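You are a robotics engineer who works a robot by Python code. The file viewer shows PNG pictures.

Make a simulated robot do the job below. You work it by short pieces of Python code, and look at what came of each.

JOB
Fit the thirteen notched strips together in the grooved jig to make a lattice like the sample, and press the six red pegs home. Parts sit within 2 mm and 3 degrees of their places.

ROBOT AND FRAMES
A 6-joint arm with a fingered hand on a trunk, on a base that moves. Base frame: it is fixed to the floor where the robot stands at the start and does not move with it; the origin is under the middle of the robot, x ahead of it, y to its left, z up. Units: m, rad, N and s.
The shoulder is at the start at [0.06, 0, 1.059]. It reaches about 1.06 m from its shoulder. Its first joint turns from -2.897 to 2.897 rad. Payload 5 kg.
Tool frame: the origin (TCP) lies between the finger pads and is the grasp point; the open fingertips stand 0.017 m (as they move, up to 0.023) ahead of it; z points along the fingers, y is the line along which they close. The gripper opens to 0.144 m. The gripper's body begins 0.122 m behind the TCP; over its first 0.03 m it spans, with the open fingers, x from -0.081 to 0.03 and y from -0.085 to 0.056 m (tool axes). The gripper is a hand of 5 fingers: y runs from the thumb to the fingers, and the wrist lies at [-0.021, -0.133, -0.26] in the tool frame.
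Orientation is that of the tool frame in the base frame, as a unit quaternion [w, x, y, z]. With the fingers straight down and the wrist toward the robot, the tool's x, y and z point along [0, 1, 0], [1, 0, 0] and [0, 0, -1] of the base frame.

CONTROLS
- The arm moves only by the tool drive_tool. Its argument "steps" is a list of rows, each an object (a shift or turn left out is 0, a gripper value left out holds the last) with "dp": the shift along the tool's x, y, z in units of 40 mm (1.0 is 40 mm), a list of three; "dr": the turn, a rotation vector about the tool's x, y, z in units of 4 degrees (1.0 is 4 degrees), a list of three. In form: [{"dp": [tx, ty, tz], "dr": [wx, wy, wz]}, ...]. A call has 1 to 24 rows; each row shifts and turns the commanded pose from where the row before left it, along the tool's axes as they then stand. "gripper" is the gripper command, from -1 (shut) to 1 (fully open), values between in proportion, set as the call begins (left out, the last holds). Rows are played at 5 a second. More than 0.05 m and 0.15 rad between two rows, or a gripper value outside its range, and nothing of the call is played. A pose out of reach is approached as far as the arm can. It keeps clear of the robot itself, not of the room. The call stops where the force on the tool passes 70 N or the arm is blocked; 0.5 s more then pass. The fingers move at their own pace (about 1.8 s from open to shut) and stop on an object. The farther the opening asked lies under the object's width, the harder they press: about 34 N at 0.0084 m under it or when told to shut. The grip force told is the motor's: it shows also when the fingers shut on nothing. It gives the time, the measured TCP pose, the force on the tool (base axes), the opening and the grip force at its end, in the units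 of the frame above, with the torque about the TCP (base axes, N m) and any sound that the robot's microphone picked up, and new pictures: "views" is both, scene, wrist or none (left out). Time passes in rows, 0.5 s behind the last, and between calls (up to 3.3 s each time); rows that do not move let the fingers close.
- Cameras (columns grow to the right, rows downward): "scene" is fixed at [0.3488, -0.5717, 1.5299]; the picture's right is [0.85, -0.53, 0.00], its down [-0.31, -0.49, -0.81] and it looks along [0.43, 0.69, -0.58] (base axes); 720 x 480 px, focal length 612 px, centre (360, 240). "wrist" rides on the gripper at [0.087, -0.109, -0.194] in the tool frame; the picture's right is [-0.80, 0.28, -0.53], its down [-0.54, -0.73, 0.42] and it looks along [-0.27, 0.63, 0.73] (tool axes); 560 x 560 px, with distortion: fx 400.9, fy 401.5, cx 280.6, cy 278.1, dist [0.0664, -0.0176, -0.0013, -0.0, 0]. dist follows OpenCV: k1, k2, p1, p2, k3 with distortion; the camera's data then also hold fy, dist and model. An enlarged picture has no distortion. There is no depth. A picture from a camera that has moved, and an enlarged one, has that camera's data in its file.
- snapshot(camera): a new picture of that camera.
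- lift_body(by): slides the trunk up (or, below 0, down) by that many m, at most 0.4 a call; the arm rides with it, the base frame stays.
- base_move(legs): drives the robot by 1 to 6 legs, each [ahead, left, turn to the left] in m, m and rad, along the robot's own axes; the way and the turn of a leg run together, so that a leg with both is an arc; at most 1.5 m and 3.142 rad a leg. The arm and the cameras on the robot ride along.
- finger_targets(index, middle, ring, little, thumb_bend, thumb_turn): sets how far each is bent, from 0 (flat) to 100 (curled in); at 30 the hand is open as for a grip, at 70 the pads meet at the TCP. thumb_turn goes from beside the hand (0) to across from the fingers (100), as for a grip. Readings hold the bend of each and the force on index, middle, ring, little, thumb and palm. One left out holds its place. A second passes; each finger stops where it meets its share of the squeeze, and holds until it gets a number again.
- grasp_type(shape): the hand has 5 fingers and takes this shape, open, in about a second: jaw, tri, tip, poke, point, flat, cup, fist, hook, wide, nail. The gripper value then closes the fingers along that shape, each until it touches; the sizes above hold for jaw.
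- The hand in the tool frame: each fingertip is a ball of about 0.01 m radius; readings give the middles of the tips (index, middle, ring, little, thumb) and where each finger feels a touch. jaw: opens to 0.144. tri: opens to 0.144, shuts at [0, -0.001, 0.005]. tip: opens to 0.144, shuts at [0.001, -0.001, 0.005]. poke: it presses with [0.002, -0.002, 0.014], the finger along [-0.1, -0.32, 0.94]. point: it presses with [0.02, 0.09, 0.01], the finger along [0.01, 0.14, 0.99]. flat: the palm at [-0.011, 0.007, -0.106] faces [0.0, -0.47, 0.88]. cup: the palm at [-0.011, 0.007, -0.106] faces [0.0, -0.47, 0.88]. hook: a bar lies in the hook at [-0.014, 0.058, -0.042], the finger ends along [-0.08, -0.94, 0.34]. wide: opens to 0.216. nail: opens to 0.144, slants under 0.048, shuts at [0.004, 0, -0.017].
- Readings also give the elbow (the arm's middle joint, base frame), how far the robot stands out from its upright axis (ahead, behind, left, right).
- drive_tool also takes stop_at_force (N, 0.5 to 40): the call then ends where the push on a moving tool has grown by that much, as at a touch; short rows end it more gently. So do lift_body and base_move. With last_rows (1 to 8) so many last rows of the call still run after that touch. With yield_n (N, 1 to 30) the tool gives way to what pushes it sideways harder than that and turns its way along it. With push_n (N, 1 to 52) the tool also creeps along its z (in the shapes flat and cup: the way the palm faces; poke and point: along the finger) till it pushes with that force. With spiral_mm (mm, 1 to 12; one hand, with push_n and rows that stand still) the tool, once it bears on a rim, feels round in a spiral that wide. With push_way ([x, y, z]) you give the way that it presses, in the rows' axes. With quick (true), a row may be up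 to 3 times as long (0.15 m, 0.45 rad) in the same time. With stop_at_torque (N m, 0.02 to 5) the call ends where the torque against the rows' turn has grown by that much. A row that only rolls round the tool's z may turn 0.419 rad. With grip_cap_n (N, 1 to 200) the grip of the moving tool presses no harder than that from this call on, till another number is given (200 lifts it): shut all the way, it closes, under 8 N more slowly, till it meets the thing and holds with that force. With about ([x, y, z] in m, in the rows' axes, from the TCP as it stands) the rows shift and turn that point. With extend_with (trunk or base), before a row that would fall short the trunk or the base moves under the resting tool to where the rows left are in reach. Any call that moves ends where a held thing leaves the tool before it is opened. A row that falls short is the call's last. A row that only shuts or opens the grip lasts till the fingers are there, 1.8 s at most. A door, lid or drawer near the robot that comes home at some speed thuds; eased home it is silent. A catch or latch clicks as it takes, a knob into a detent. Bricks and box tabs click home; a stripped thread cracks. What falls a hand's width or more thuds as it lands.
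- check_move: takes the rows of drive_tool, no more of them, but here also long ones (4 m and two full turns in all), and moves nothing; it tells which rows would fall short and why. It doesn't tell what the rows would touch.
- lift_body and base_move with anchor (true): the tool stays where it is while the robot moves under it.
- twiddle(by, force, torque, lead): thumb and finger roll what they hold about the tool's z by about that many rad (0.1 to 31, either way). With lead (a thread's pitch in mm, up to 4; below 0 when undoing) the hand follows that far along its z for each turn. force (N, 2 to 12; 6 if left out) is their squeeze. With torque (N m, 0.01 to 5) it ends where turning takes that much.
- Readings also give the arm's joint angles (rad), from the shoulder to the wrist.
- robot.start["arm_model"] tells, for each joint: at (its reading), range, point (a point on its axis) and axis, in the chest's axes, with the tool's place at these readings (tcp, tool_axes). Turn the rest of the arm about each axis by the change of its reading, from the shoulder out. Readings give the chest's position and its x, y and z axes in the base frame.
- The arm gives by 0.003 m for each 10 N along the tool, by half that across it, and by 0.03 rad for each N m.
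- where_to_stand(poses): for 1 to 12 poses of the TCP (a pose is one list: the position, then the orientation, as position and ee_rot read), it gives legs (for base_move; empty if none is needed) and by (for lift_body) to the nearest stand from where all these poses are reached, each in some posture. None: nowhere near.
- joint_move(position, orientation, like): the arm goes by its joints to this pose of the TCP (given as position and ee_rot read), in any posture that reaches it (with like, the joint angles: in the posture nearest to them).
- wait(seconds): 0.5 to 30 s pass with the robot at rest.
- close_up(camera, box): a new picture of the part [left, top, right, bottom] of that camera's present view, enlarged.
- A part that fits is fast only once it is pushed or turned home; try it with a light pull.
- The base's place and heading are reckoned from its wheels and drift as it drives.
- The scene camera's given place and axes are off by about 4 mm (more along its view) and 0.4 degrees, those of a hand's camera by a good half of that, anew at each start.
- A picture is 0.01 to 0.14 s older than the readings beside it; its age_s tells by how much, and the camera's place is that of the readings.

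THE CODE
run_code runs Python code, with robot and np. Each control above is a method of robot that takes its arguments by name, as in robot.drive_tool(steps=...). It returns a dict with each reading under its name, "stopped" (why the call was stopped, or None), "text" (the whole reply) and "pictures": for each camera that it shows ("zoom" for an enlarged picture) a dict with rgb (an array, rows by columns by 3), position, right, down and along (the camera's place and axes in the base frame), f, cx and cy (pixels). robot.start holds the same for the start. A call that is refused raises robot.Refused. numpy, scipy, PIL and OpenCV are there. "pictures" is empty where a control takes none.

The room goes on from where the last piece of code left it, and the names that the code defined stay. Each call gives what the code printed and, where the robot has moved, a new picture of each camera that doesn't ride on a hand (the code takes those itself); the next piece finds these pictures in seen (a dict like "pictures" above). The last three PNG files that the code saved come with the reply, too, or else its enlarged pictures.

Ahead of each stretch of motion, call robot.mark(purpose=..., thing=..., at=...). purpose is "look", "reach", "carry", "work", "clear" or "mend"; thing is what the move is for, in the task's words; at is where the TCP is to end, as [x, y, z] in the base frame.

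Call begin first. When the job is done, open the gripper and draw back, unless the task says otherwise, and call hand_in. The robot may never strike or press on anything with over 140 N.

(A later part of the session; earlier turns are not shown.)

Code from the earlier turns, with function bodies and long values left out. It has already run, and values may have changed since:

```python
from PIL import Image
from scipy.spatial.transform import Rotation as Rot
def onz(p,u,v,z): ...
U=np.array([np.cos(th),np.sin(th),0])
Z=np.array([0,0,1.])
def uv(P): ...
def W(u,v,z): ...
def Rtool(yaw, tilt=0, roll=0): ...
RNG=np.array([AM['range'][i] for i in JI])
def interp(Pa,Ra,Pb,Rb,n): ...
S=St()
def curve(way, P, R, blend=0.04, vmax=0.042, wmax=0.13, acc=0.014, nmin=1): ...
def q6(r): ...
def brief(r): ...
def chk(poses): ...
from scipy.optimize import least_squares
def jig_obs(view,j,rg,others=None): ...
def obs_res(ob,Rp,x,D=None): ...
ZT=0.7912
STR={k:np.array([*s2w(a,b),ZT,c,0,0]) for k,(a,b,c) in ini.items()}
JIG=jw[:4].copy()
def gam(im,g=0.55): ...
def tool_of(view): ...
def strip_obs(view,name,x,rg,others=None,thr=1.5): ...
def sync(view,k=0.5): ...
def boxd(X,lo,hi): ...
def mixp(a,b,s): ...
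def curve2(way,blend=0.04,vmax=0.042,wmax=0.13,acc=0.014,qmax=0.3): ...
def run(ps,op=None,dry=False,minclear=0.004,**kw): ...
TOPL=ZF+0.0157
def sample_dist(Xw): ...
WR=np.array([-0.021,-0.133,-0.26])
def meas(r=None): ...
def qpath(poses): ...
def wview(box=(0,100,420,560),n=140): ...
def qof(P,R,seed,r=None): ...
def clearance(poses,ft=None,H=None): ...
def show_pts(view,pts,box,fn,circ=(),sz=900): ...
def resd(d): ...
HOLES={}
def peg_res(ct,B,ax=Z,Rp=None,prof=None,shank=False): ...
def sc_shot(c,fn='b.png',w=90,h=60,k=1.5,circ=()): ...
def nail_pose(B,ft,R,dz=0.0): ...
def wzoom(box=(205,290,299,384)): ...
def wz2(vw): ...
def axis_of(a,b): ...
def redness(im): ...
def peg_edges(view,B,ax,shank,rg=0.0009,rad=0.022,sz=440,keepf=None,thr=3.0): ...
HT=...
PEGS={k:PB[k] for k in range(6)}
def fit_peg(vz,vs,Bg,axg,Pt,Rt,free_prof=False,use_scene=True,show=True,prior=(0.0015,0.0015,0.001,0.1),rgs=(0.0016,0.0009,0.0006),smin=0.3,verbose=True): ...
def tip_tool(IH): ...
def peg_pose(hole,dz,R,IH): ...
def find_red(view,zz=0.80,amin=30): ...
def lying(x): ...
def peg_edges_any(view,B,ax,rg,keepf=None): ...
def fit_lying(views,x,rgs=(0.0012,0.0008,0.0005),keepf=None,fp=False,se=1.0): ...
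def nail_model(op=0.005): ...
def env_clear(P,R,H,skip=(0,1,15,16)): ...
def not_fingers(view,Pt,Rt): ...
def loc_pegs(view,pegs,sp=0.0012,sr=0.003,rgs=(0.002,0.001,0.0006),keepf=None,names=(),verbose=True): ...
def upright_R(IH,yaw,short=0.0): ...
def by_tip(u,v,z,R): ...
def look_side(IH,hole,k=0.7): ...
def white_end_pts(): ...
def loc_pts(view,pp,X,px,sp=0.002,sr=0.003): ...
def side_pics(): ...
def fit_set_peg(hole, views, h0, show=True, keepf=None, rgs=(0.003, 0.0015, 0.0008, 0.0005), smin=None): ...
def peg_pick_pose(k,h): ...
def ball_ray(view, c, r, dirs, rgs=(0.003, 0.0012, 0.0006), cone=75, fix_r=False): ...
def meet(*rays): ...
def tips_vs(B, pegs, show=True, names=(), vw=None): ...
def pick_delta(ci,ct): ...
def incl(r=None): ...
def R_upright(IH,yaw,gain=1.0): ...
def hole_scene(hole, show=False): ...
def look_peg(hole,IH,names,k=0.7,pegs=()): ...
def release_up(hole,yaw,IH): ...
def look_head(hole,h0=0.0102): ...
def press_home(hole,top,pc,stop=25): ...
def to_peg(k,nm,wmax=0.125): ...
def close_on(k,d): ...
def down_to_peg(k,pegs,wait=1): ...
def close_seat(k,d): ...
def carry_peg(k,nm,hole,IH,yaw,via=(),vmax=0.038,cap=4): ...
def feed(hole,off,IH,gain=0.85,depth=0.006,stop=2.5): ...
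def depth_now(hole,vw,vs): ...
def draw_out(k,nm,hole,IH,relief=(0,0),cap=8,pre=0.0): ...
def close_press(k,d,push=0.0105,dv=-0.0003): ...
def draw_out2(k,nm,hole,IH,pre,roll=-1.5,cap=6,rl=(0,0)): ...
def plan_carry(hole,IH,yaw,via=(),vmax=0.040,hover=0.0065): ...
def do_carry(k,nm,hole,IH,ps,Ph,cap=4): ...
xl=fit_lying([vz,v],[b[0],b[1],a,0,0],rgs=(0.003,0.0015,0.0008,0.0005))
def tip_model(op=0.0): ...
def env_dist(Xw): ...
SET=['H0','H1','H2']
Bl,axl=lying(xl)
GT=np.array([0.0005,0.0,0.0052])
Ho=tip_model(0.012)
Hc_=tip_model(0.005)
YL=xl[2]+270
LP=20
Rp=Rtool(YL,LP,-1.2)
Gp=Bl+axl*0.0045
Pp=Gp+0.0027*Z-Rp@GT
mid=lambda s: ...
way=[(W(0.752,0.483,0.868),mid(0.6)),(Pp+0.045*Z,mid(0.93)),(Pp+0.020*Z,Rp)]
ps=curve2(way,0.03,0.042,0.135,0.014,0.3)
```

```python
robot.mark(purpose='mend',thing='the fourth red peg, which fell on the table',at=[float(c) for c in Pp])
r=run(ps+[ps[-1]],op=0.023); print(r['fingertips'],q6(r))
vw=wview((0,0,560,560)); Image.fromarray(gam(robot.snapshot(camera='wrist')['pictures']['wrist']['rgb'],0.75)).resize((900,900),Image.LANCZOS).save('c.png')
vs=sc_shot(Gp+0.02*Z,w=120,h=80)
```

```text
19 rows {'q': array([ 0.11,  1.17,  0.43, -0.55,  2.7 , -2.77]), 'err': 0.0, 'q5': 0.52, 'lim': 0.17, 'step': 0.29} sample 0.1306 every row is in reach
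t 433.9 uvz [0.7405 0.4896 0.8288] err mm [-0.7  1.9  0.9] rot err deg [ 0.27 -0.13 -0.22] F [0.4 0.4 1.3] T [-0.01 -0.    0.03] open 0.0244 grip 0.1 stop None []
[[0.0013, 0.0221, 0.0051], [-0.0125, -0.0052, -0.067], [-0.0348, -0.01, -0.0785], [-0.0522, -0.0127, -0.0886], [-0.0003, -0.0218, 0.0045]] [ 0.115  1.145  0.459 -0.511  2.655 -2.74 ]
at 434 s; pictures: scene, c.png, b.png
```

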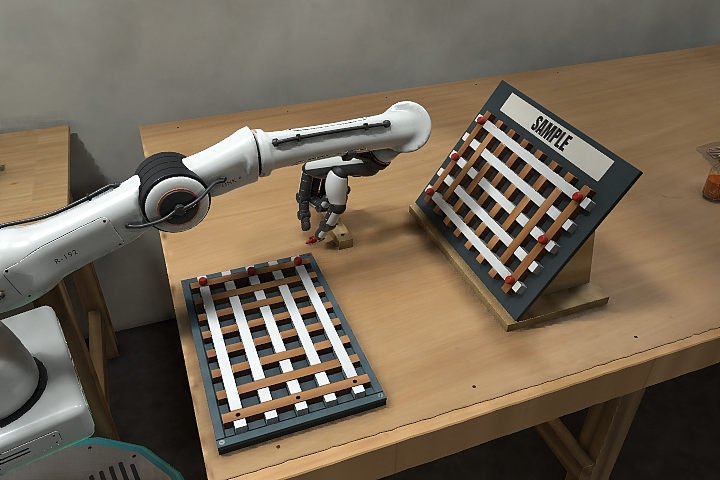

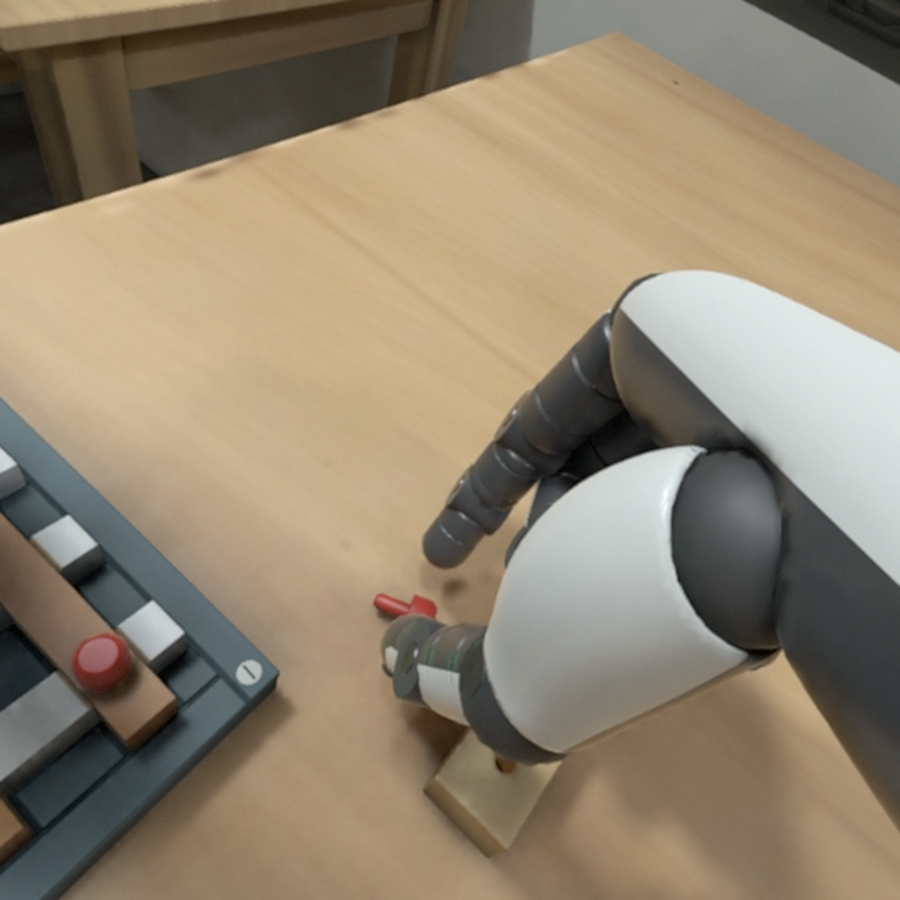

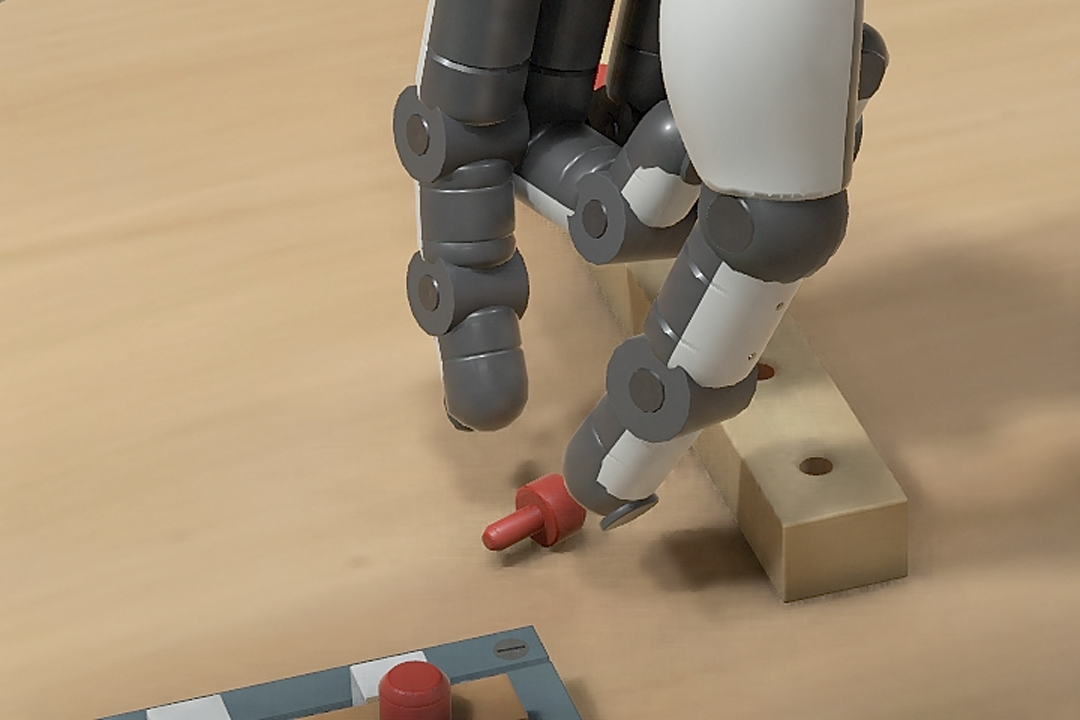

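```python
def loc_lying(vw,xl,names='HGF',keep=True):
    Bl,axl=lying(xl)
    for rg in (0.003,0.0015,0.0008,0.0006):
        obs=[(strip_obs(vw,k,STR[k],rg*1000,STR),STR[k]) for k in names]+[(jig_obs(vw,JIG,rg*1000,STR),JIG)]; obs=[o for o in obs if len(o[0]['I'])>5]
        ct=peg_edges_any(vw,Bl,axl,rg,keepf=not_fingers(vw,*tool_of(vw))) if keep else None
        def raw(d):
            Rp_=vw.pose(d=d); return np.concatenate([obs_res(ob,Rp_,x) for ob,x in obs]+([peg_res(ct,Bl,axl,Rp=Rp_,shank=True)] if keep and len(ct['q'])>10 else []))
        def res(d):
            e=raw(d)/max(0.00015,rg/5); return np.r_[np.sign(e)*np.sqrt(np.log1p(e*e))*0.5,d[:3]/0.0015,d[3:]/0.004]
        vw.d=least_squares(res,vw.d,x_scale='jac').x
    print('loc',{ob['name']:len(ob['I']) for ob,x in obs},len(ct['q']) if keep else 0,'med %.2f'%(1000*np.median(abs(raw(vw.d)))),(uv(vw.d[:3])*1000).round(2),np.degrees(uv(vw.d[3:])).round(2))
def tips_lying(vw,vs,xl):
    Bl,axl=lying(xl); Pt,Rt=tool_of(vw); ft=np.array(S.r['fingertips']); vz=wzoom((230,290,324,384)); vz.d=vw.d.copy()
    ci,ct_=Pt+Rt@ft[0],Pt+Rt@ft[4]
    a=ball_ray(vz,ci,0.0095,Rt@np.array([0.6,-0.2,0.7]),cone=80,fix_r=True,rgs=(0.002,0.001,0.0006)); b=ball_ray(vs,ci,0.0098,Rt@np.array([-0.4,-0.3,0.8]),fix_r=True,cone=70); c=ball_ray(vs,ct_,0.0111,Rt@np.array([0.5,0.6,0.4]),cone=45,fix_r=True)
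    Ci,e=meet(a[:2],b[:2]); o_,d_=c[:2]; k=((Ci+Rt@(ft[4]-ft[0])-o_)@Rt[:,1])/(d_@Rt[:,1]); Ct=o_+k*d_
    side=np.cross(Z,axl); side/=np.linalg.norm(side); f=lambda C:np.array([(C-Bl)@axl,(C-Bl)@side,C[2]-ZT])
    print('axial, side, height: index',(f(Ci)*1000).round(1),'thumb',(f(Ct)*1000).round(1),'miss %.2f'%(2000*e[0]),'| by readings',(f(ci)*1000).round(1),(f(ct_)*1000).round(1))
    Image.fromarray(np.hstack([a[3],b[3],c[3]])).save('a.png'); return f(Ci),f(Ct),side
vw.d=np.zeros(6); loc_lying(vw,xl); vs=sc_shot(Gp+0.015*Z); fi,fth,side=tips_lying(vw,vs,xl); sync(vw,0.9); Image.new('RGB',(8,8)).save('c.png')
```

```text
loc {'H': 24, 'G': 19, 'F': 9} 121 med 0.07 [-0.32 -1.67  0.57] [-0.18 -0.12 -0.07]
axial, side, height: index [ 4.1 21.2 29.6] thumb [  4.4 -22.7  30.1] miss 0.33 | by readings [ 3.9 22.2 30.7] [  5.  -21.7  29.9]
vision-cmd mm [-0.22  0.06  0.11] deg [ 0.09 -0.24 -0.31]
at 434 s; pictures: b.png, a.png, c.png
```

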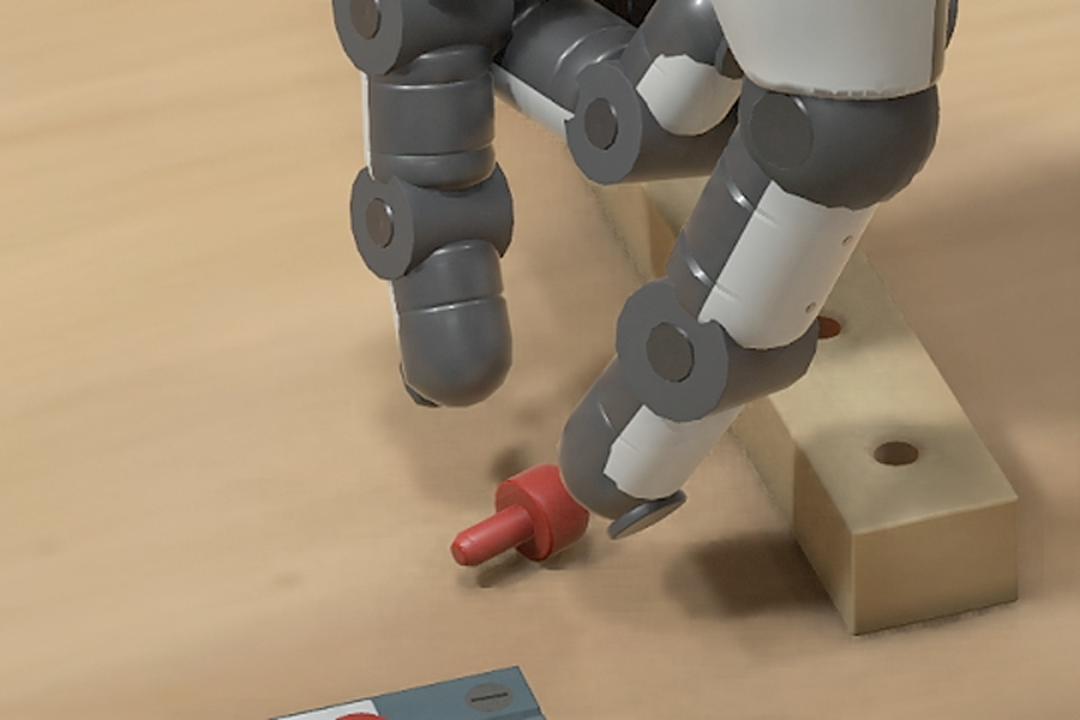

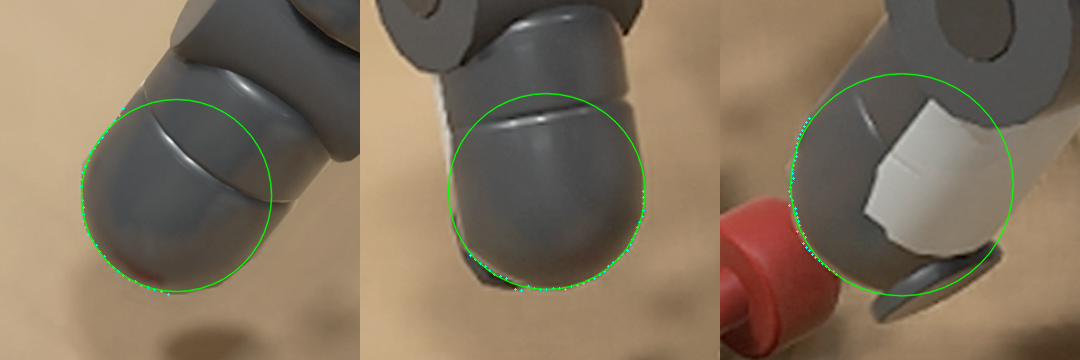

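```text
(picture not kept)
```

```python
Pd=S.P-0.0188*Z+axl*0.0001
ps=curve([(Pd,S.R)],S.P,S.R,vmax=0.005,acc=0.0025)
r=run(ps+[ps[-1]],stop_at_force=3); print(r.get('touch'),r['fingertips'][0],r['fingertips'][4])
vw=wview((0,140,420,560)); vw.d=np.zeros(6); loc_lying(vw,xl); vs=sc_shot(Gp+0.008*Z); fi,fth,side=tips_lying(vw,vs,xl); sync(vw,0.5)
```

```text
7 rows {'q': array([ 0.11,  1.14,  0.52, -0.44,  2.54, -2.68]), 'err': 0.0, 'q5': 2.54, 'lim': 0.21, 'step': 0.02} sample 0.1214 every row is in reach
t 435.6 uvz [0.7441 0.4892 0.8149] err mm [3.  1.4 0. ] rot err deg [-0.03 -0.   -0.03] F [0.6 0.6 1.5] T [-0.04 -0.06  0.05] open 0.0227 grip 0.1 stop stopped in row 6: the force on the tool changed by as much as was asked; the commanded pose now lies on the row's line, as far along as the tool got []
[None, None, None, None, [-0.0083, -0.0249, 0.0166]] [0.0013, 0.0221, 0.0051] [-0.0003, -0.0218, 0.0045]
loc {'H': 21, 'G': 17, 'F': 10} 155 med 0.09 [ 0.47 -1.56  0.74] [-0.14 -0.16 -0.11]
axial, side, height: index [ 6.  20.4 14.2] thumb [  5.5 -23.5  15.4] miss 0.11 | by readings [ 5.7 21.4 15.6] [  6.8 -22.6  14.9]
vision-cmd mm [ 1.88 -0.16 -1.9 ] deg [-0.1  -0.15 -0.04]
at 436 s; pictures: scene, b.png, a.png
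```

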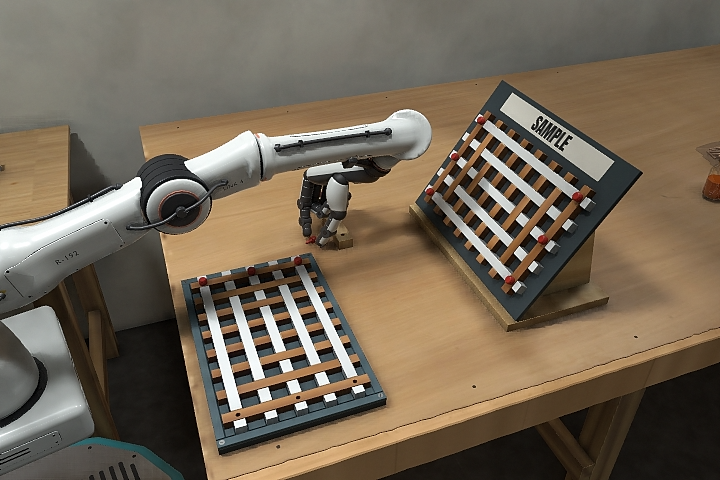

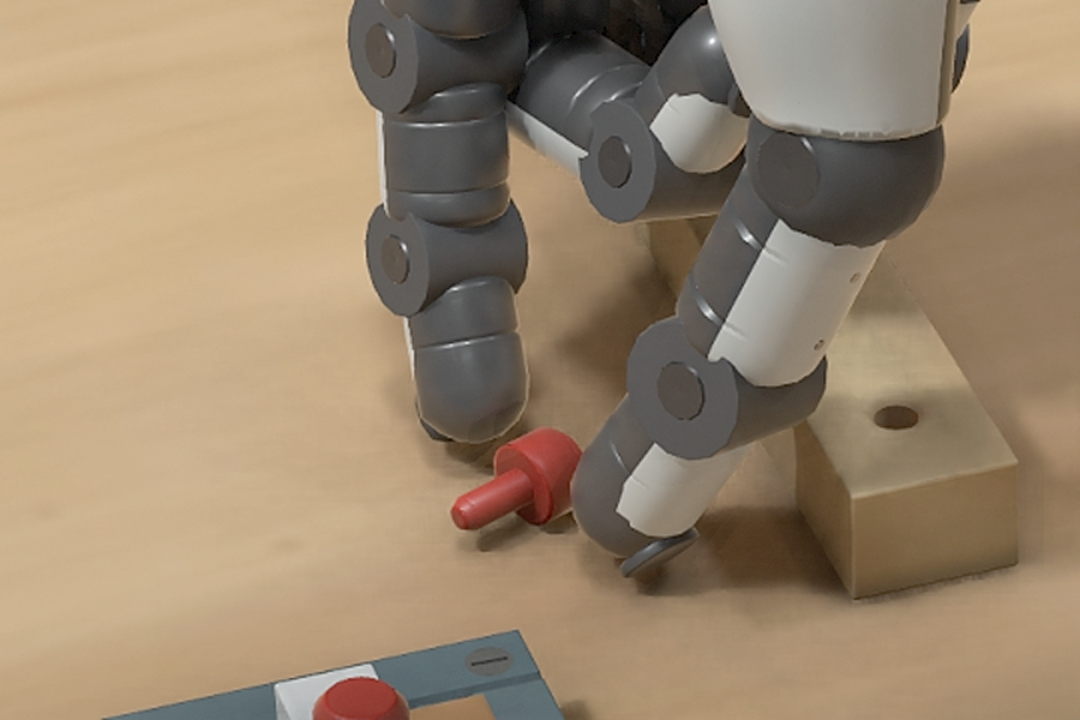

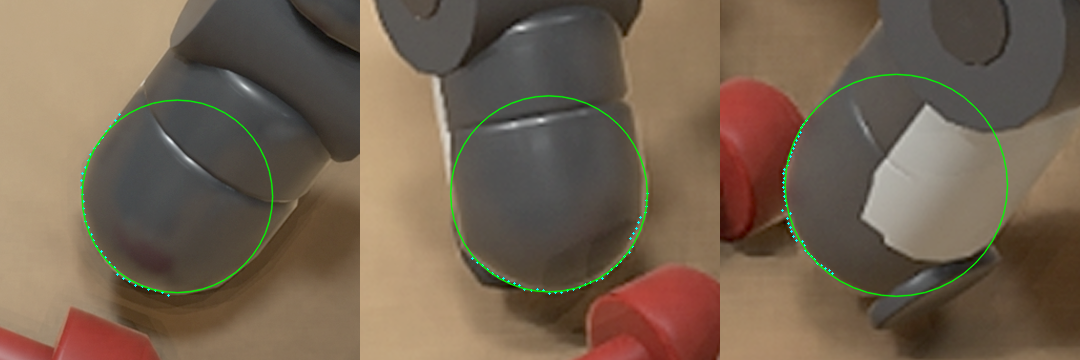

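```python
ft=np.array(S.r['fingertips']); Rn=S.R@Rot.from_euler('x',1.3,degrees=True).as_matrix(); piv=np.array([-0.008,-0.019,0.016])
Pg=S.P+(S.R-Rn)@piv-axl*0.0008+side*0.0008+0.0002*Z
print('index dz',(Pg+Rn@ft[0]-S.P-S.R@ft[0])[2])
ps=[(Pg,Rn)]*4+[(Pg-0.0012*j*Z,Rn) for j in (1,2,3)]
r=run(ps,op=0.0,grip_cap_n=5); print(r.get('touch'),r['finger forces'],r['fingertips'][0],r['fingertips'][4],incl())
vw=wview((0,140,420,560)); vw.d=np.zeros(6); loc_lying(vw,xl,keep=False); vs=sc_shot(Gp+0.008*Z); Pt,Rt=tool_of(vw)
vz=wzoom((215,300,309,394)); vz.d=vw.d.copy(); xl2=fit_lying([vz,vs],xl,keepf=not_fingers(vz,Pt,Rt),rgs=(0.002,0.001,0.0005),se=3); Image.open('a.png').save('c.png')
fi,fth,side=tips_lying(vw,vs,xl2); print('vision-cmd',(uv(Pt-S.P)*1000).round(1))
```

```text
index dz -0.0006751129427477213
7 rows {'q': array([ 0.11,  1.12,  0.53, -0.44,  2.53, -2.67]), 'err': 0.0, 'q5': 2.53, 'lim': 0.26, 'step': 0.06} sample 0.1237 every row is in reach
t 437.5 uvz [0.7405 0.4891 0.8123] err mm [-0.2  0.7  2.2] rot err deg [0.09 0.01 0.23] F [ 2.  -0.6  8.5] T [-0.07 -0.01  0.02] open 0.0103 grip 4.7 stop None []
[[-0.0005, 0.0072, 0.0079], None, None, None, [-0.0032, -0.0096, 0.0109]] [5.5, 0.1, 0.0, 0.0, 9.5, 0.0] [0.0017, 0.0131, 0.0055] [-0.0004, -0.0136, 0.0039] [(22.0, -20.0, 6.7), (60.0, -35.0, 8.5)]
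loc {'H': 21, 'G': 17, 'F': 10} 0 med 0.07 [-0.76 -1.19 -1.87] [-0.15 -0.05  0.18]
[   0.735     0.485  -155.2386    0.2454   -0.0002] [67, 100]
axial, side, height: index [ 2.8 13.8 11.6] thumb [  4.9 -13.   13.5] miss 1.12 | by readings [ 2.9 14.5 11.8] [  4.6 -12.3  12.7]
vision-cmd [-0.9  0.2 -0.3]
at 437 s; pictures: scene, b.png, c.png, a.png
```

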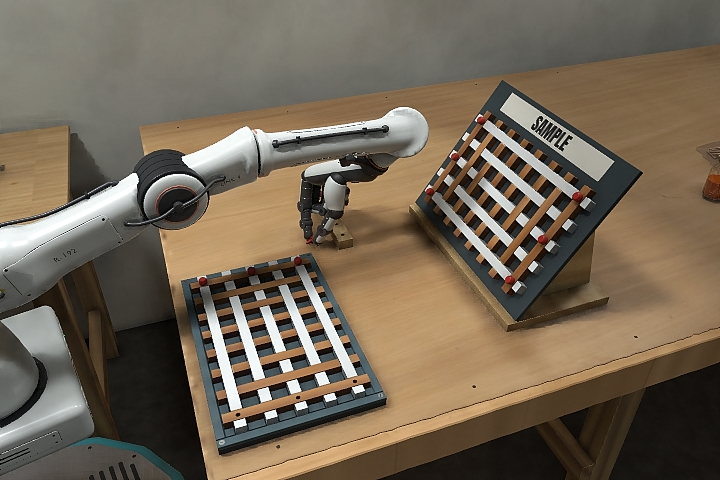

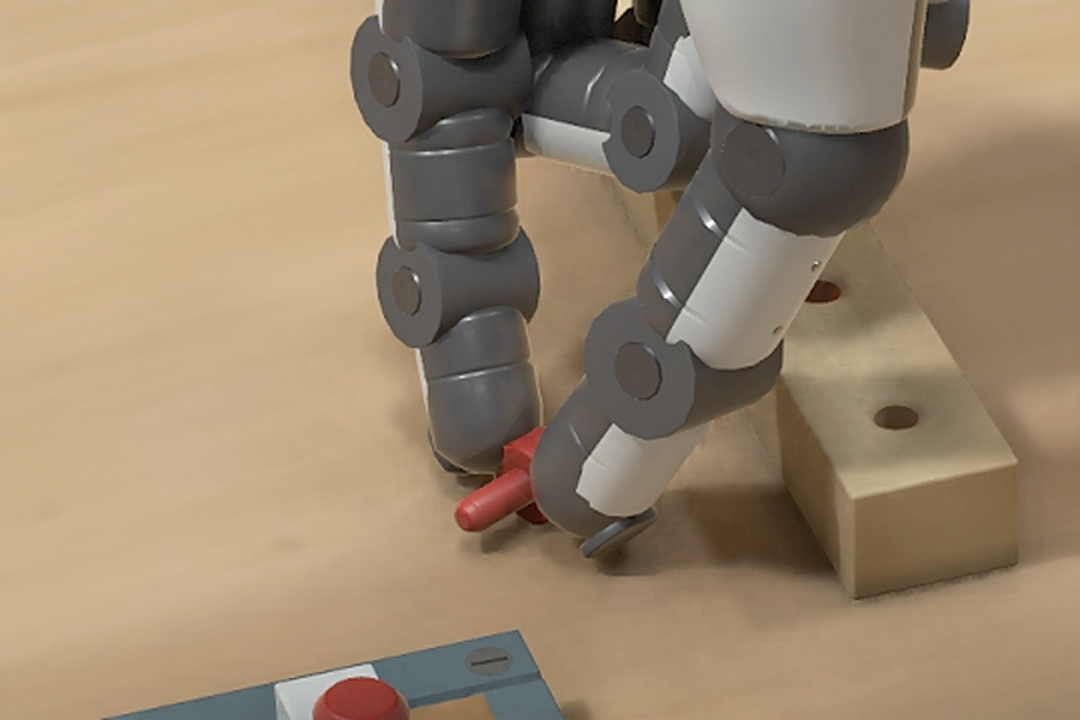

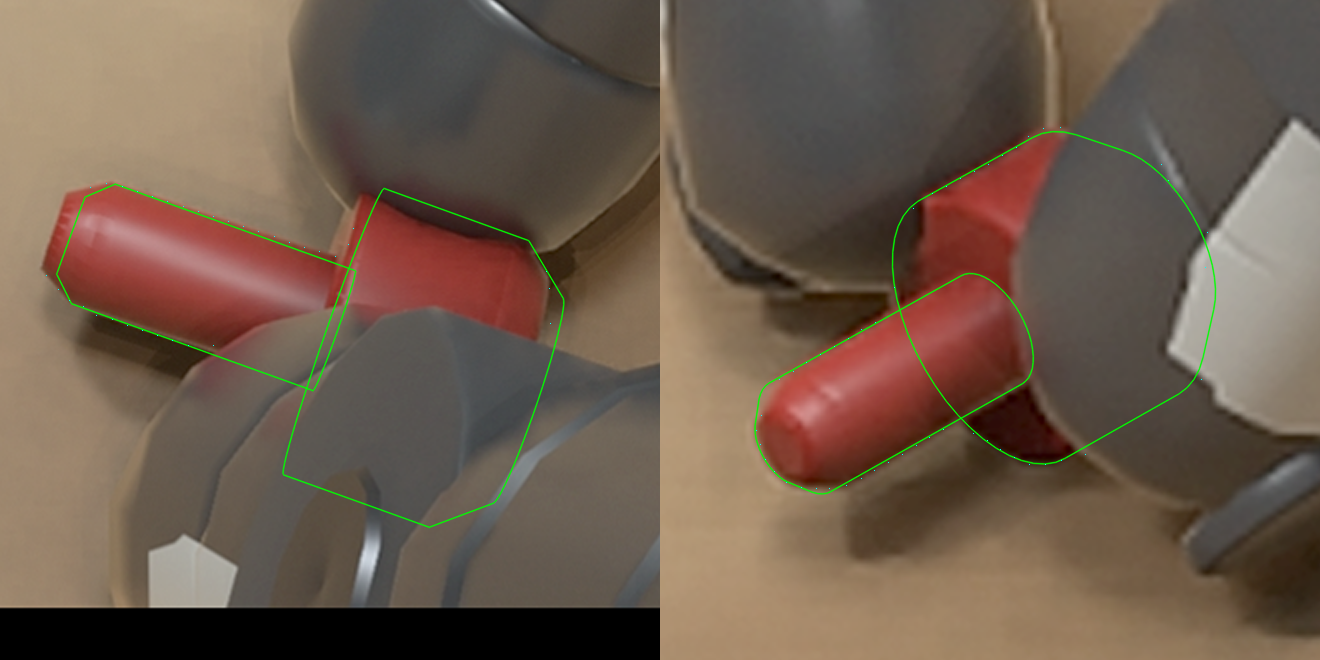

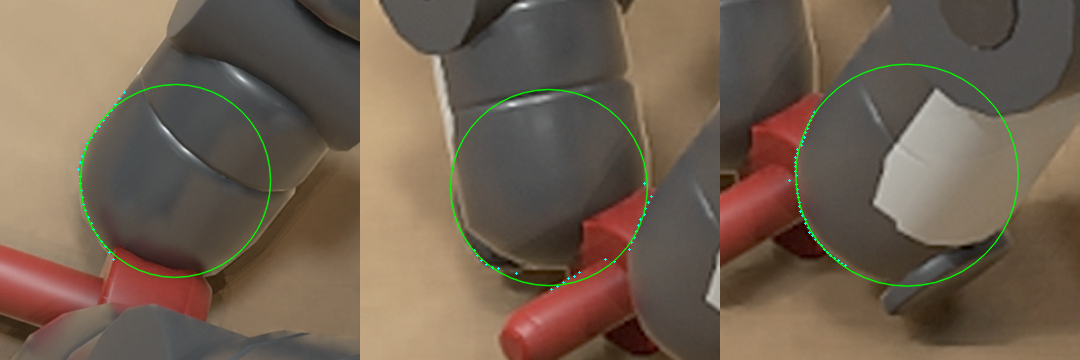

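```python
sync(vw,0.3)
Ps=S.P.copy(); ps=[(Ps+dz*Z-0.10*dz*U,S.R) for dz in (0.003,0.008,0.015,0.023,0.030,0.034)]
robot.mark(purpose='carry',thing='the fourth red peg',at=[float(c) for c in W(*HOLES['L2'])+0.014*Z])
r=run(ps); print(r.get('touch'),r['finger forces'],r['fingertips'][0],r['fingertips'][4],incl())
Bl,axl=lying(xl2); IHl=((Bl-Pt)@Rt,axl@Rt); print(IHl)
vs=sc_shot(S.P+S.R@IHl[0]); vz=wzoom((215,300,309,394)); Image.fromarray(gam(vz.pic(0)['rgb'],0.7)).save('a.png'); Image.new('RGB',(8,8)).save('c.png')
```

```text
vision-cmd mm [-0.87  0.2  -0.31] deg [-0.11 -0.03  0.59]
6 rows {'q': array([ 0.1 ,  1.11,  0.48, -0.54,  2.67, -2.75]), 'err': 0.0, 'q5': 2.54, 'lim': 0.2, 'step': 0.03} sample 0.1254 every row is in reach
t 438.9 uvz [0.7412 0.4901 0.8264] err mm [2.4 1.6 0.2] rot err deg [0.11 0.13 0.16] F [ 0.3  0.4 -0.6] T [-0.02 -0.01  0.02] open 0.0 grip 2.7 stop stopped in row 5: the held thing left the tool; the commanded pose is now the measured one []
None [0.0, 0.0, 0.0, 0.1, 0.0, 0.0] [0.0025, 0.009, 0.0057] [0.0008, -0.0111, 0.0035] []
(array([ 0.0024, -0.0014,  0.0107]), array([-0.9393,  0.0319, -0.3416]))
at 439 s; pictures: scene, b.png, a.png, c.png
```

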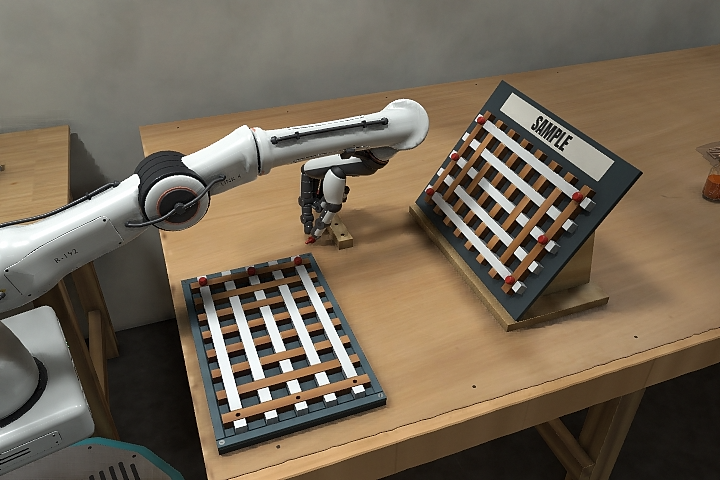

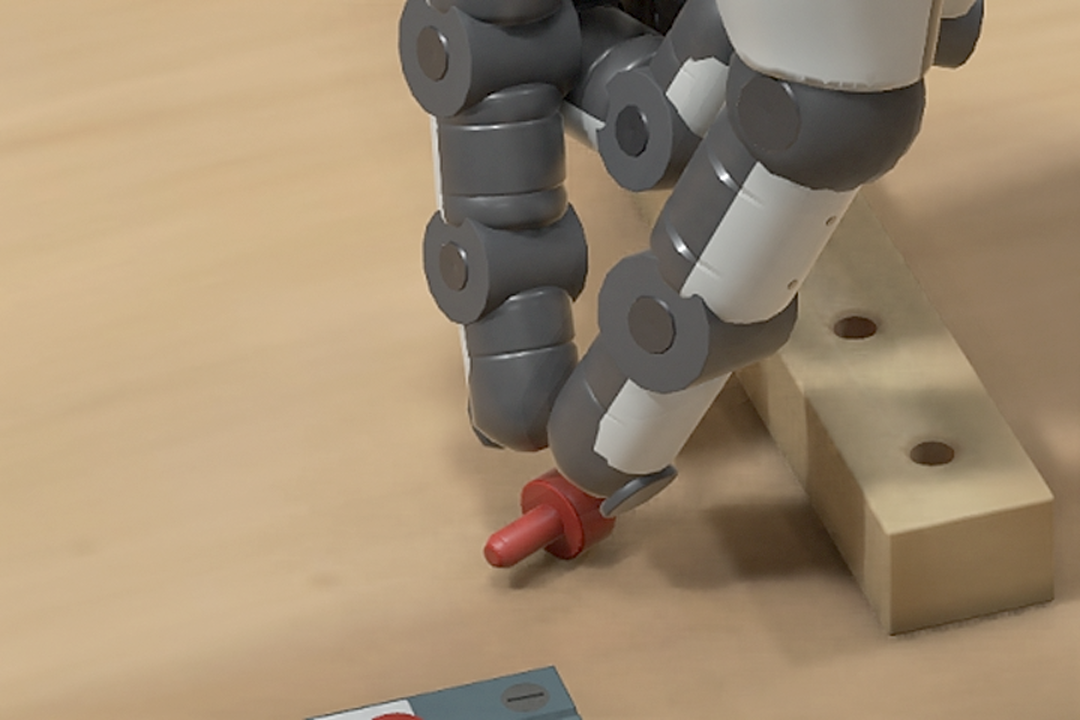

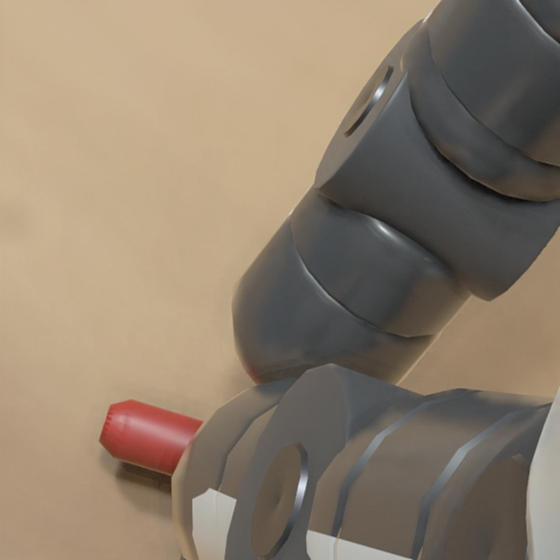

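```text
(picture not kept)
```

```python
S.P,S.R=meas(S.r)
vw=wview((0,140,420,560)); vw.d=np.zeros(6); loc_lying(vw,xl,keep=False); vs=sc_shot(Gp+0.008*Z)
xl=fit_lying([vs],xl2,rgs=(0.002,0.001,0.0005),se=0.5); loc_lying(vw,xl,keep=False); sync(vw,0.8)
Bl,axl=lying(xl); Gp=Bl+axl*0.0042; YL=xl[2]+270; HN=nail_model(0.013); HN0=nail_model(0.001); GC=np.array([0.0038,-0.0005,-0.017])
for L in (0,5,8,10,13):
    R=Rtool(YL,L,-1.5); P=Gp+0.0042*Z-R@GC; q=qpath(interp(S.P,S.R,P,R,10))[-1]
    print(L,q.round(2),[(i,round(float(env_dist(np.array([P+R@HN[i,:3]]))[0]-HN[i,3]),4)) for i in (4,19,24,39,44,54,59,69,74)])
```

```text
loc {'H': 24, 'G': 19, 'F': 11} 0 med 0.08 [-0.64 -1.69 -1.68] [-0.19 -0.04  0.23]
[   0.7336    0.4854 -152.5189    0.0489    0.    ] [124]
loc {'H': 24, 'G': 19, 'F': 11} 0 med 0.09 [-0.64 -1.69 -1.69] [-0.19 -0.04  0.23]
vision-cmd mm [-1.76 -1.02 -2.85] deg [-0.23  0.11  0.31]
0 [ 0.14  0.79  1.12  0.01  1.87 -2.7 ] [(4, 0.0064), (19, 0.003), (24, 0.0213), (39, 0.0207), (44, 0.0199), (54, 0.0083), (59, 0.0125), (69, 0.012), (74, 0.0172)]
5 [ 0.13  0.87  1.01 -0.08  2.   -2.68] [(4, 0.0065), (19, 0.0024), (24, 0.0195), (39, 0.0189), (44, 0.0172), (54, 0.0044), (59, 0.0086), (69, 0.0058), (74, 0.0117)]
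8 [ 0.12  0.91  0.93 -0.14  2.08 -2.68] [(4, 0.0065), (19, 0.002), (24, 0.0184), (39, 0.0178), (44, 0.0155), (54, 0.0022), (59, 0.0062), (69, 0.002), (74, 0.0082)]
10 [ 0.12  0.95  0.88 -0.19  2.14 -2.68] [(4, 0.0065), (19, 0.0017), (24, 0.0177), (39, 0.017), (44, 0.0144), (54, 0.0009), (59, 0.0045), (69, -0.0005), (74, 0.0059)]
13 [ 0.11  1.    0.79 -0.26  2.25 -2.69] [(4, 0.0065), (19, 0.0014), (24, 0.0167), (39, 0.0158), (44, 0.0127), (54, -0.0008), (59, 0.002), (69, -0.0045), (74, 0.0023)]
at 439 s; pictures: b.png, a.png
```

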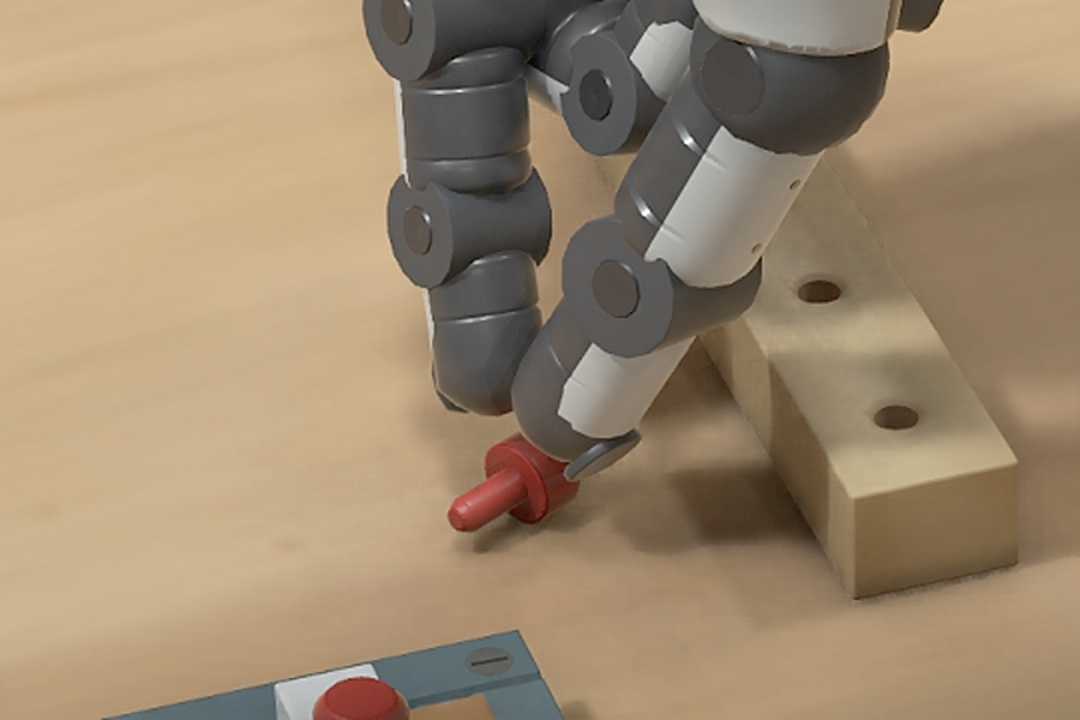

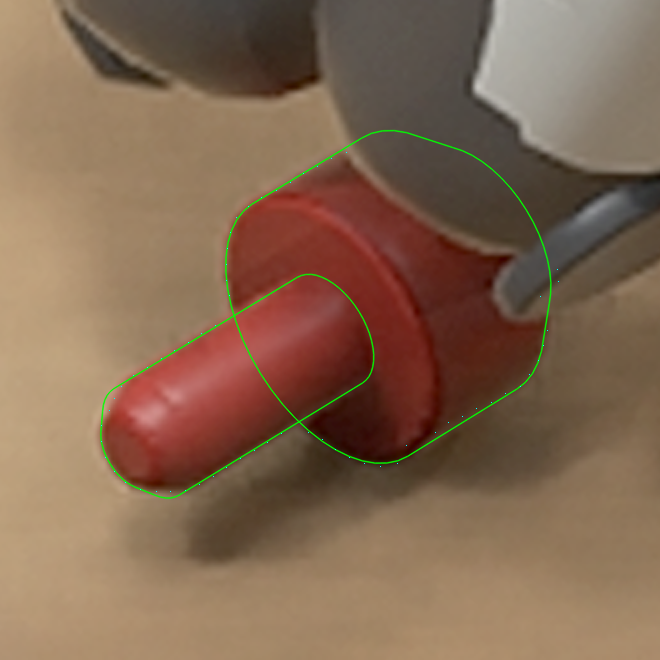

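```python
LP=11; Rp=Rtool(YL,LP,-1.8); Pp=Gp+0.0046*Z-Rp@GC
robot.mark(purpose='mend',thing='the fourth red peg, which fell on the table',at=[float(c) for c in Pp])
r=robot.grasp_type(shape='nail'); S.r=r; brief(r); print(r['fingertips'],r.get('touch'),uv(Pp-S.P))
ps=curve([(Pp+0.028*Z,Rp)],S.P,S.R,vmax=0.01,acc=0.004,wmax=0.04); ps=ps+[ps[-1]]*max(0,5-len(ps))
r=run(ps,op=0.026); print(r['fingertips'],r.get('touch'))
vw=wview((0,140,420,560)); vw.d=np.zeros(6); loc_lying(vw,xl); sync(vw,0.9); Pt,Rt=tool_of(vw)
vs=sc_shot(Gp+0.025*Z+0.015*U,w=120,h=80)
Image.fromarray(gam(robot.snapshot(camera='wrist')['pictures']['wrist']['rgb'],0.75)).resize((900,900),Image.LANCZOS).save('c.png')
```

```text
t 439.8 uvz [0.7413 0.4901 0.8263] err mm [1.5 0.8 2.2] rot err deg [ 0.18 -0.08 -0.25] F [-0.4 -0.4  0.3] T [-0.    0.02 -0.01] open 0.1327 grip 0.0 stop None []
[[-0.0002, 0.0746, 0.0065], [-0.012, -0.0051, -0.0665], [-0.0357, -0.0103, -0.0795], [-0.053, -0.0111, -0.0877], [0.0015, -0.0801, 0.004]] None [-0.0025 -0.0008 -0.0361]
7 rows {'q': array([ 0.12,  0.95,  0.81, -0.25,  2.26, -2.7 ]), 'err': 0.0, 'q5': 2.26, 'lim': 0.21, 'step': 0.08} sample 0.1312 every row is in reach
t 441.7 uvz [0.7372 0.4892 0.8189] err mm [-0.1  0.7  2.9] rot err deg [ 0.17 -0.08 -0.14] F [-1.   0.7  0.5] T [ 0.04 -0.01  0.01] open 0.0396 grip 0.0 stop None []
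[[0.0032, 0.0249, -0.016], [-0.012, -0.0051, -0.0665], [-0.0357, -0.0103, -0.0795], [-0.053, -0.0111, -0.0877], [0.0021, -0.029, -0.0172]] None
loc {'H': 27, 'G': 16, 'F': 11} 124 med 0.07 [-0.89 -1.12 -0.52] [-0.14 -0.08 -0.08]
vision-cmd mm [-0.48 -0.84  0.67] deg [-0.09 -0.23 -0.2 ]
at 442 s; pictures: scene, b.png, c.png
```

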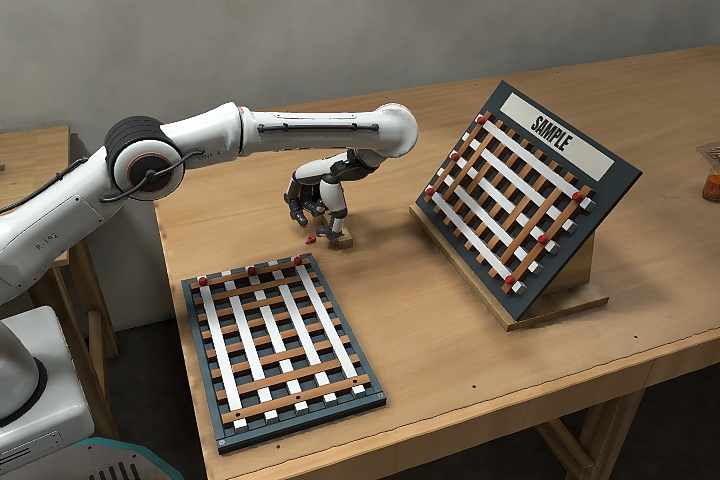

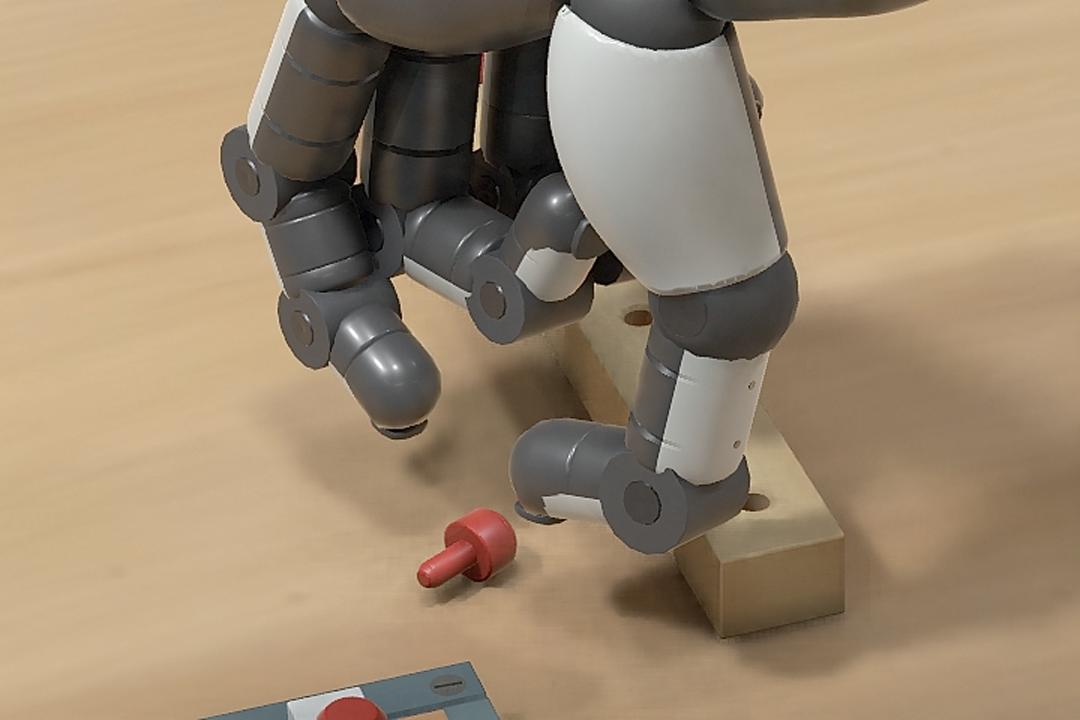

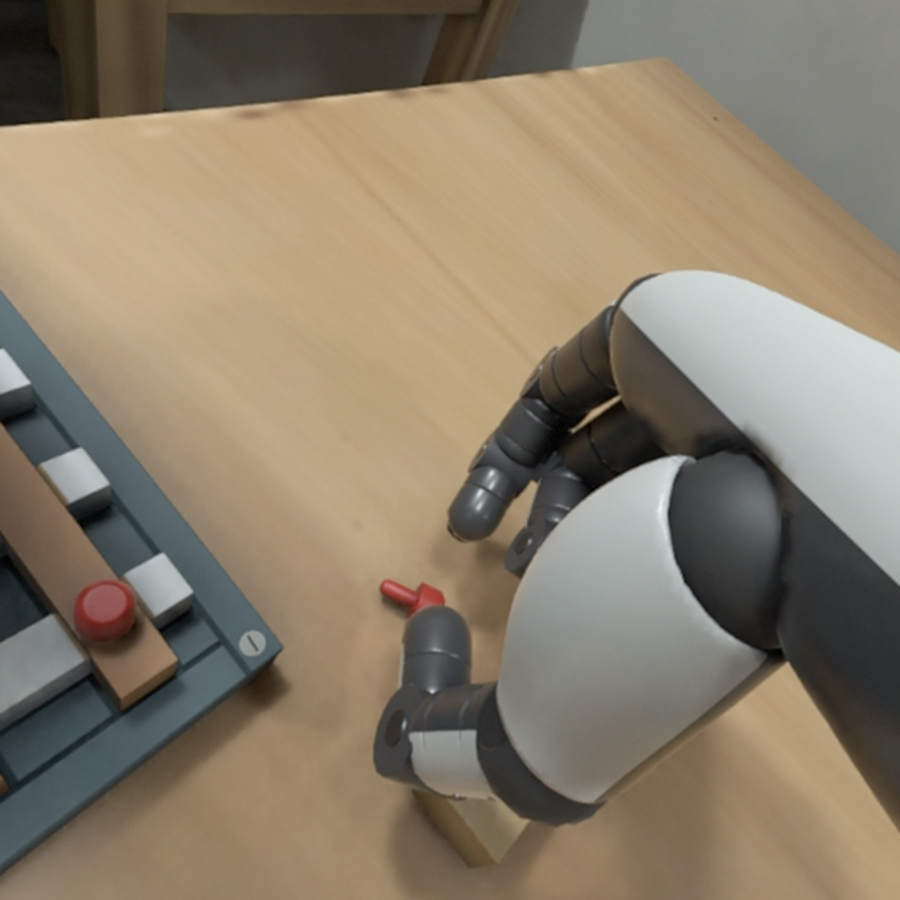

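```python
ts=vs.pic(0); o=ts['position']
def on_x(t,px,xt):
    d=onz(t,px[0],px[1],0.8)-t['position']; k=(xt-(t['position']-Pt)@Rt[:,0])/(d@Rt[:,0]); return (t['position']+k*d-Pt)@Rt
for xt in (0.012,0.014,0.016): print(xt,'IP',on_x(ts,np.array([642,503])/1.5,xt).round(4),'idx DIP',on_x(ts,np.array([302,328])/1.5,xt).round(4),'idx PIP',on_x(ts,np.array([247,177])/1.5,xt+.003).round(4))
pw=show_pts(vw,[],(220,360,360,550),'c.png',sz=950)
cor=[W(0.78,0.444,HT),W(0.78,0.47,HT),W(0.78,0.52,HT),W(0.809,0.444,HT)]
print('holder in tool at the pick',[((c-Pp)@Rp).round(4) for c in cor])
hc=uv(onz(ts,720/1.5,560/1.5,HT)); print('corner seen',hc)
ft=np.array(S.r['fingertips']); side=np.cross(Z,axl); f=lambda C:np.array([(C-Bl)@axl,(C-Bl)@side,C[2]-ZT]); print([ (f(Pt+Rt@ft[i])*1000).round(1) for i in (0,4)])
```

```text
0.012 IP [ 0.012  -0.0588 -0.0273] idx DIP [ 0.012   0.0474 -0.0223] idx PIP [ 0.015   0.0668 -0.0527]
0.014 IP [ 0.014  -0.0605 -0.0287] idx DIP [ 0.014   0.0455 -0.0237] idx PIP [ 0.017   0.0648 -0.054 ]
0.016 IP [ 0.016  -0.0622 -0.0301] idx DIP [ 0.016   0.0436 -0.0251] idx PIP [ 0.019   0.0628 -0.0554]
holder in tool at the pick [array([-0.0118, -0.0582, -0.0321]), array([-0.0235, -0.035 , -0.0337]), array([-0.0462,  0.0094, -0.0367]), array([-0.037 , -0.0714, -0.0375])]
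corner seen [0.7795 0.4434 0.8155]
[array([ 4. , 25. , 40.3]), array([  4.8, -29. ,  39.8])]
at 442 s; pictures: c.png
```

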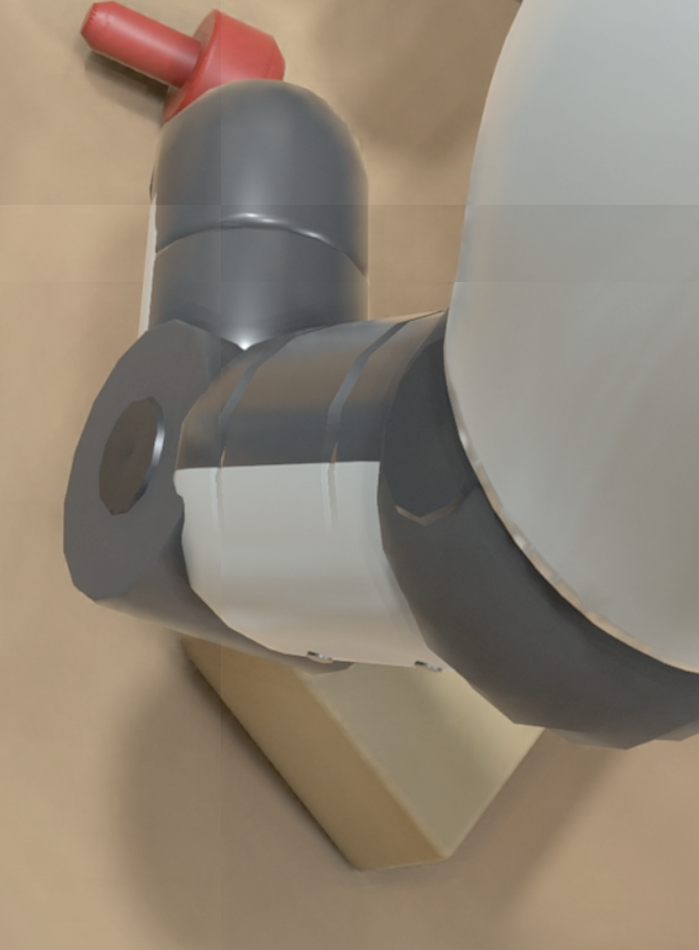

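```python
Rp=Rtool(YL-4,LP,-1.2); Pp=Gp+0.0046*Z-Rp@GC-axl*0.0012
ps=curve([(Pp+0.014*Z,Rp),(Pp+0.004*Z,Rp)],S.P,S.R,vmax=0.005,acc=0.005,wmax=0.03,blend=0.004)+[(Pp+(0.004-0.0012*k)*Z,Rp) for k in range(1,8)]
r=run(ps,stop_at_force=2.5); print(r.get('touch'),r['finger forces'],r['fingertips'])
vw=wview((0,140,420,560)); vw.d=np.zeros(6); loc_lying(vw,xl); sync(vw,0.4); Pt,Rt=tool_of(vw); ft=np.array(r['fingertips']); print([ (f(Pt+Rt@ft[i])*1000).round(1) for i in (0,4)])
vs=sc_shot(Gp+0.015*Z+0.015*U,w=120,h=80); pw=show_pts(vw,[],(200,280,380,520),'c.png',sz=950)
```

```text
13 rows {'q': array([ 0.13,  0.93,  0.92, -0.14,  2.08, -2.59]), 'err': 0.0, 'q5': 2.08, 'lim': 0.3, 'step': 0.04} sample 0.139 every row is in reach
t 445.0 uvz [0.7372 0.4887 0.7889] err mm [0.8 0.9 0. ] rot err deg [ 0.14 -0.    0.11] F [-0.5 -0.8  0.8] T [ 0.   -0.01  0.04] open 0.0261 grip 0.0 stop stopped in row 13: the force on the tool changed by as much as was asked; the commanded pose now lies on the row's line, as far along as the tool got []
[None, None, None, None, [-0.0027, -0.0163, -0.007]] [0.1, 0.0, 0.1, 0.1, 1.7, 0.0] [[0.002, 0.023, -0.0157], [-0.0125, -0.0062, -0.0672], [-0.0357, -0.0103, -0.0795], [-0.0506, -0.0109, -0.0877], [0.0033, -0.0232, -0.0177]]
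loc {'H': 22, 'G': 15, 'F': 10} 155 med 0.10 [-0.39 -2.37 -0.23] [-0.2  -0.13 -0.1 ]
vision-cmd mm [ 0.47  0.08 -1.01] deg [-0.05 -0.03  0.17]
[array([ 6.6, 23.2, 10.8]), array([  2.5, -22.8,  12.1])]
at 445 s; pictures: scene, b.png, c.png
```

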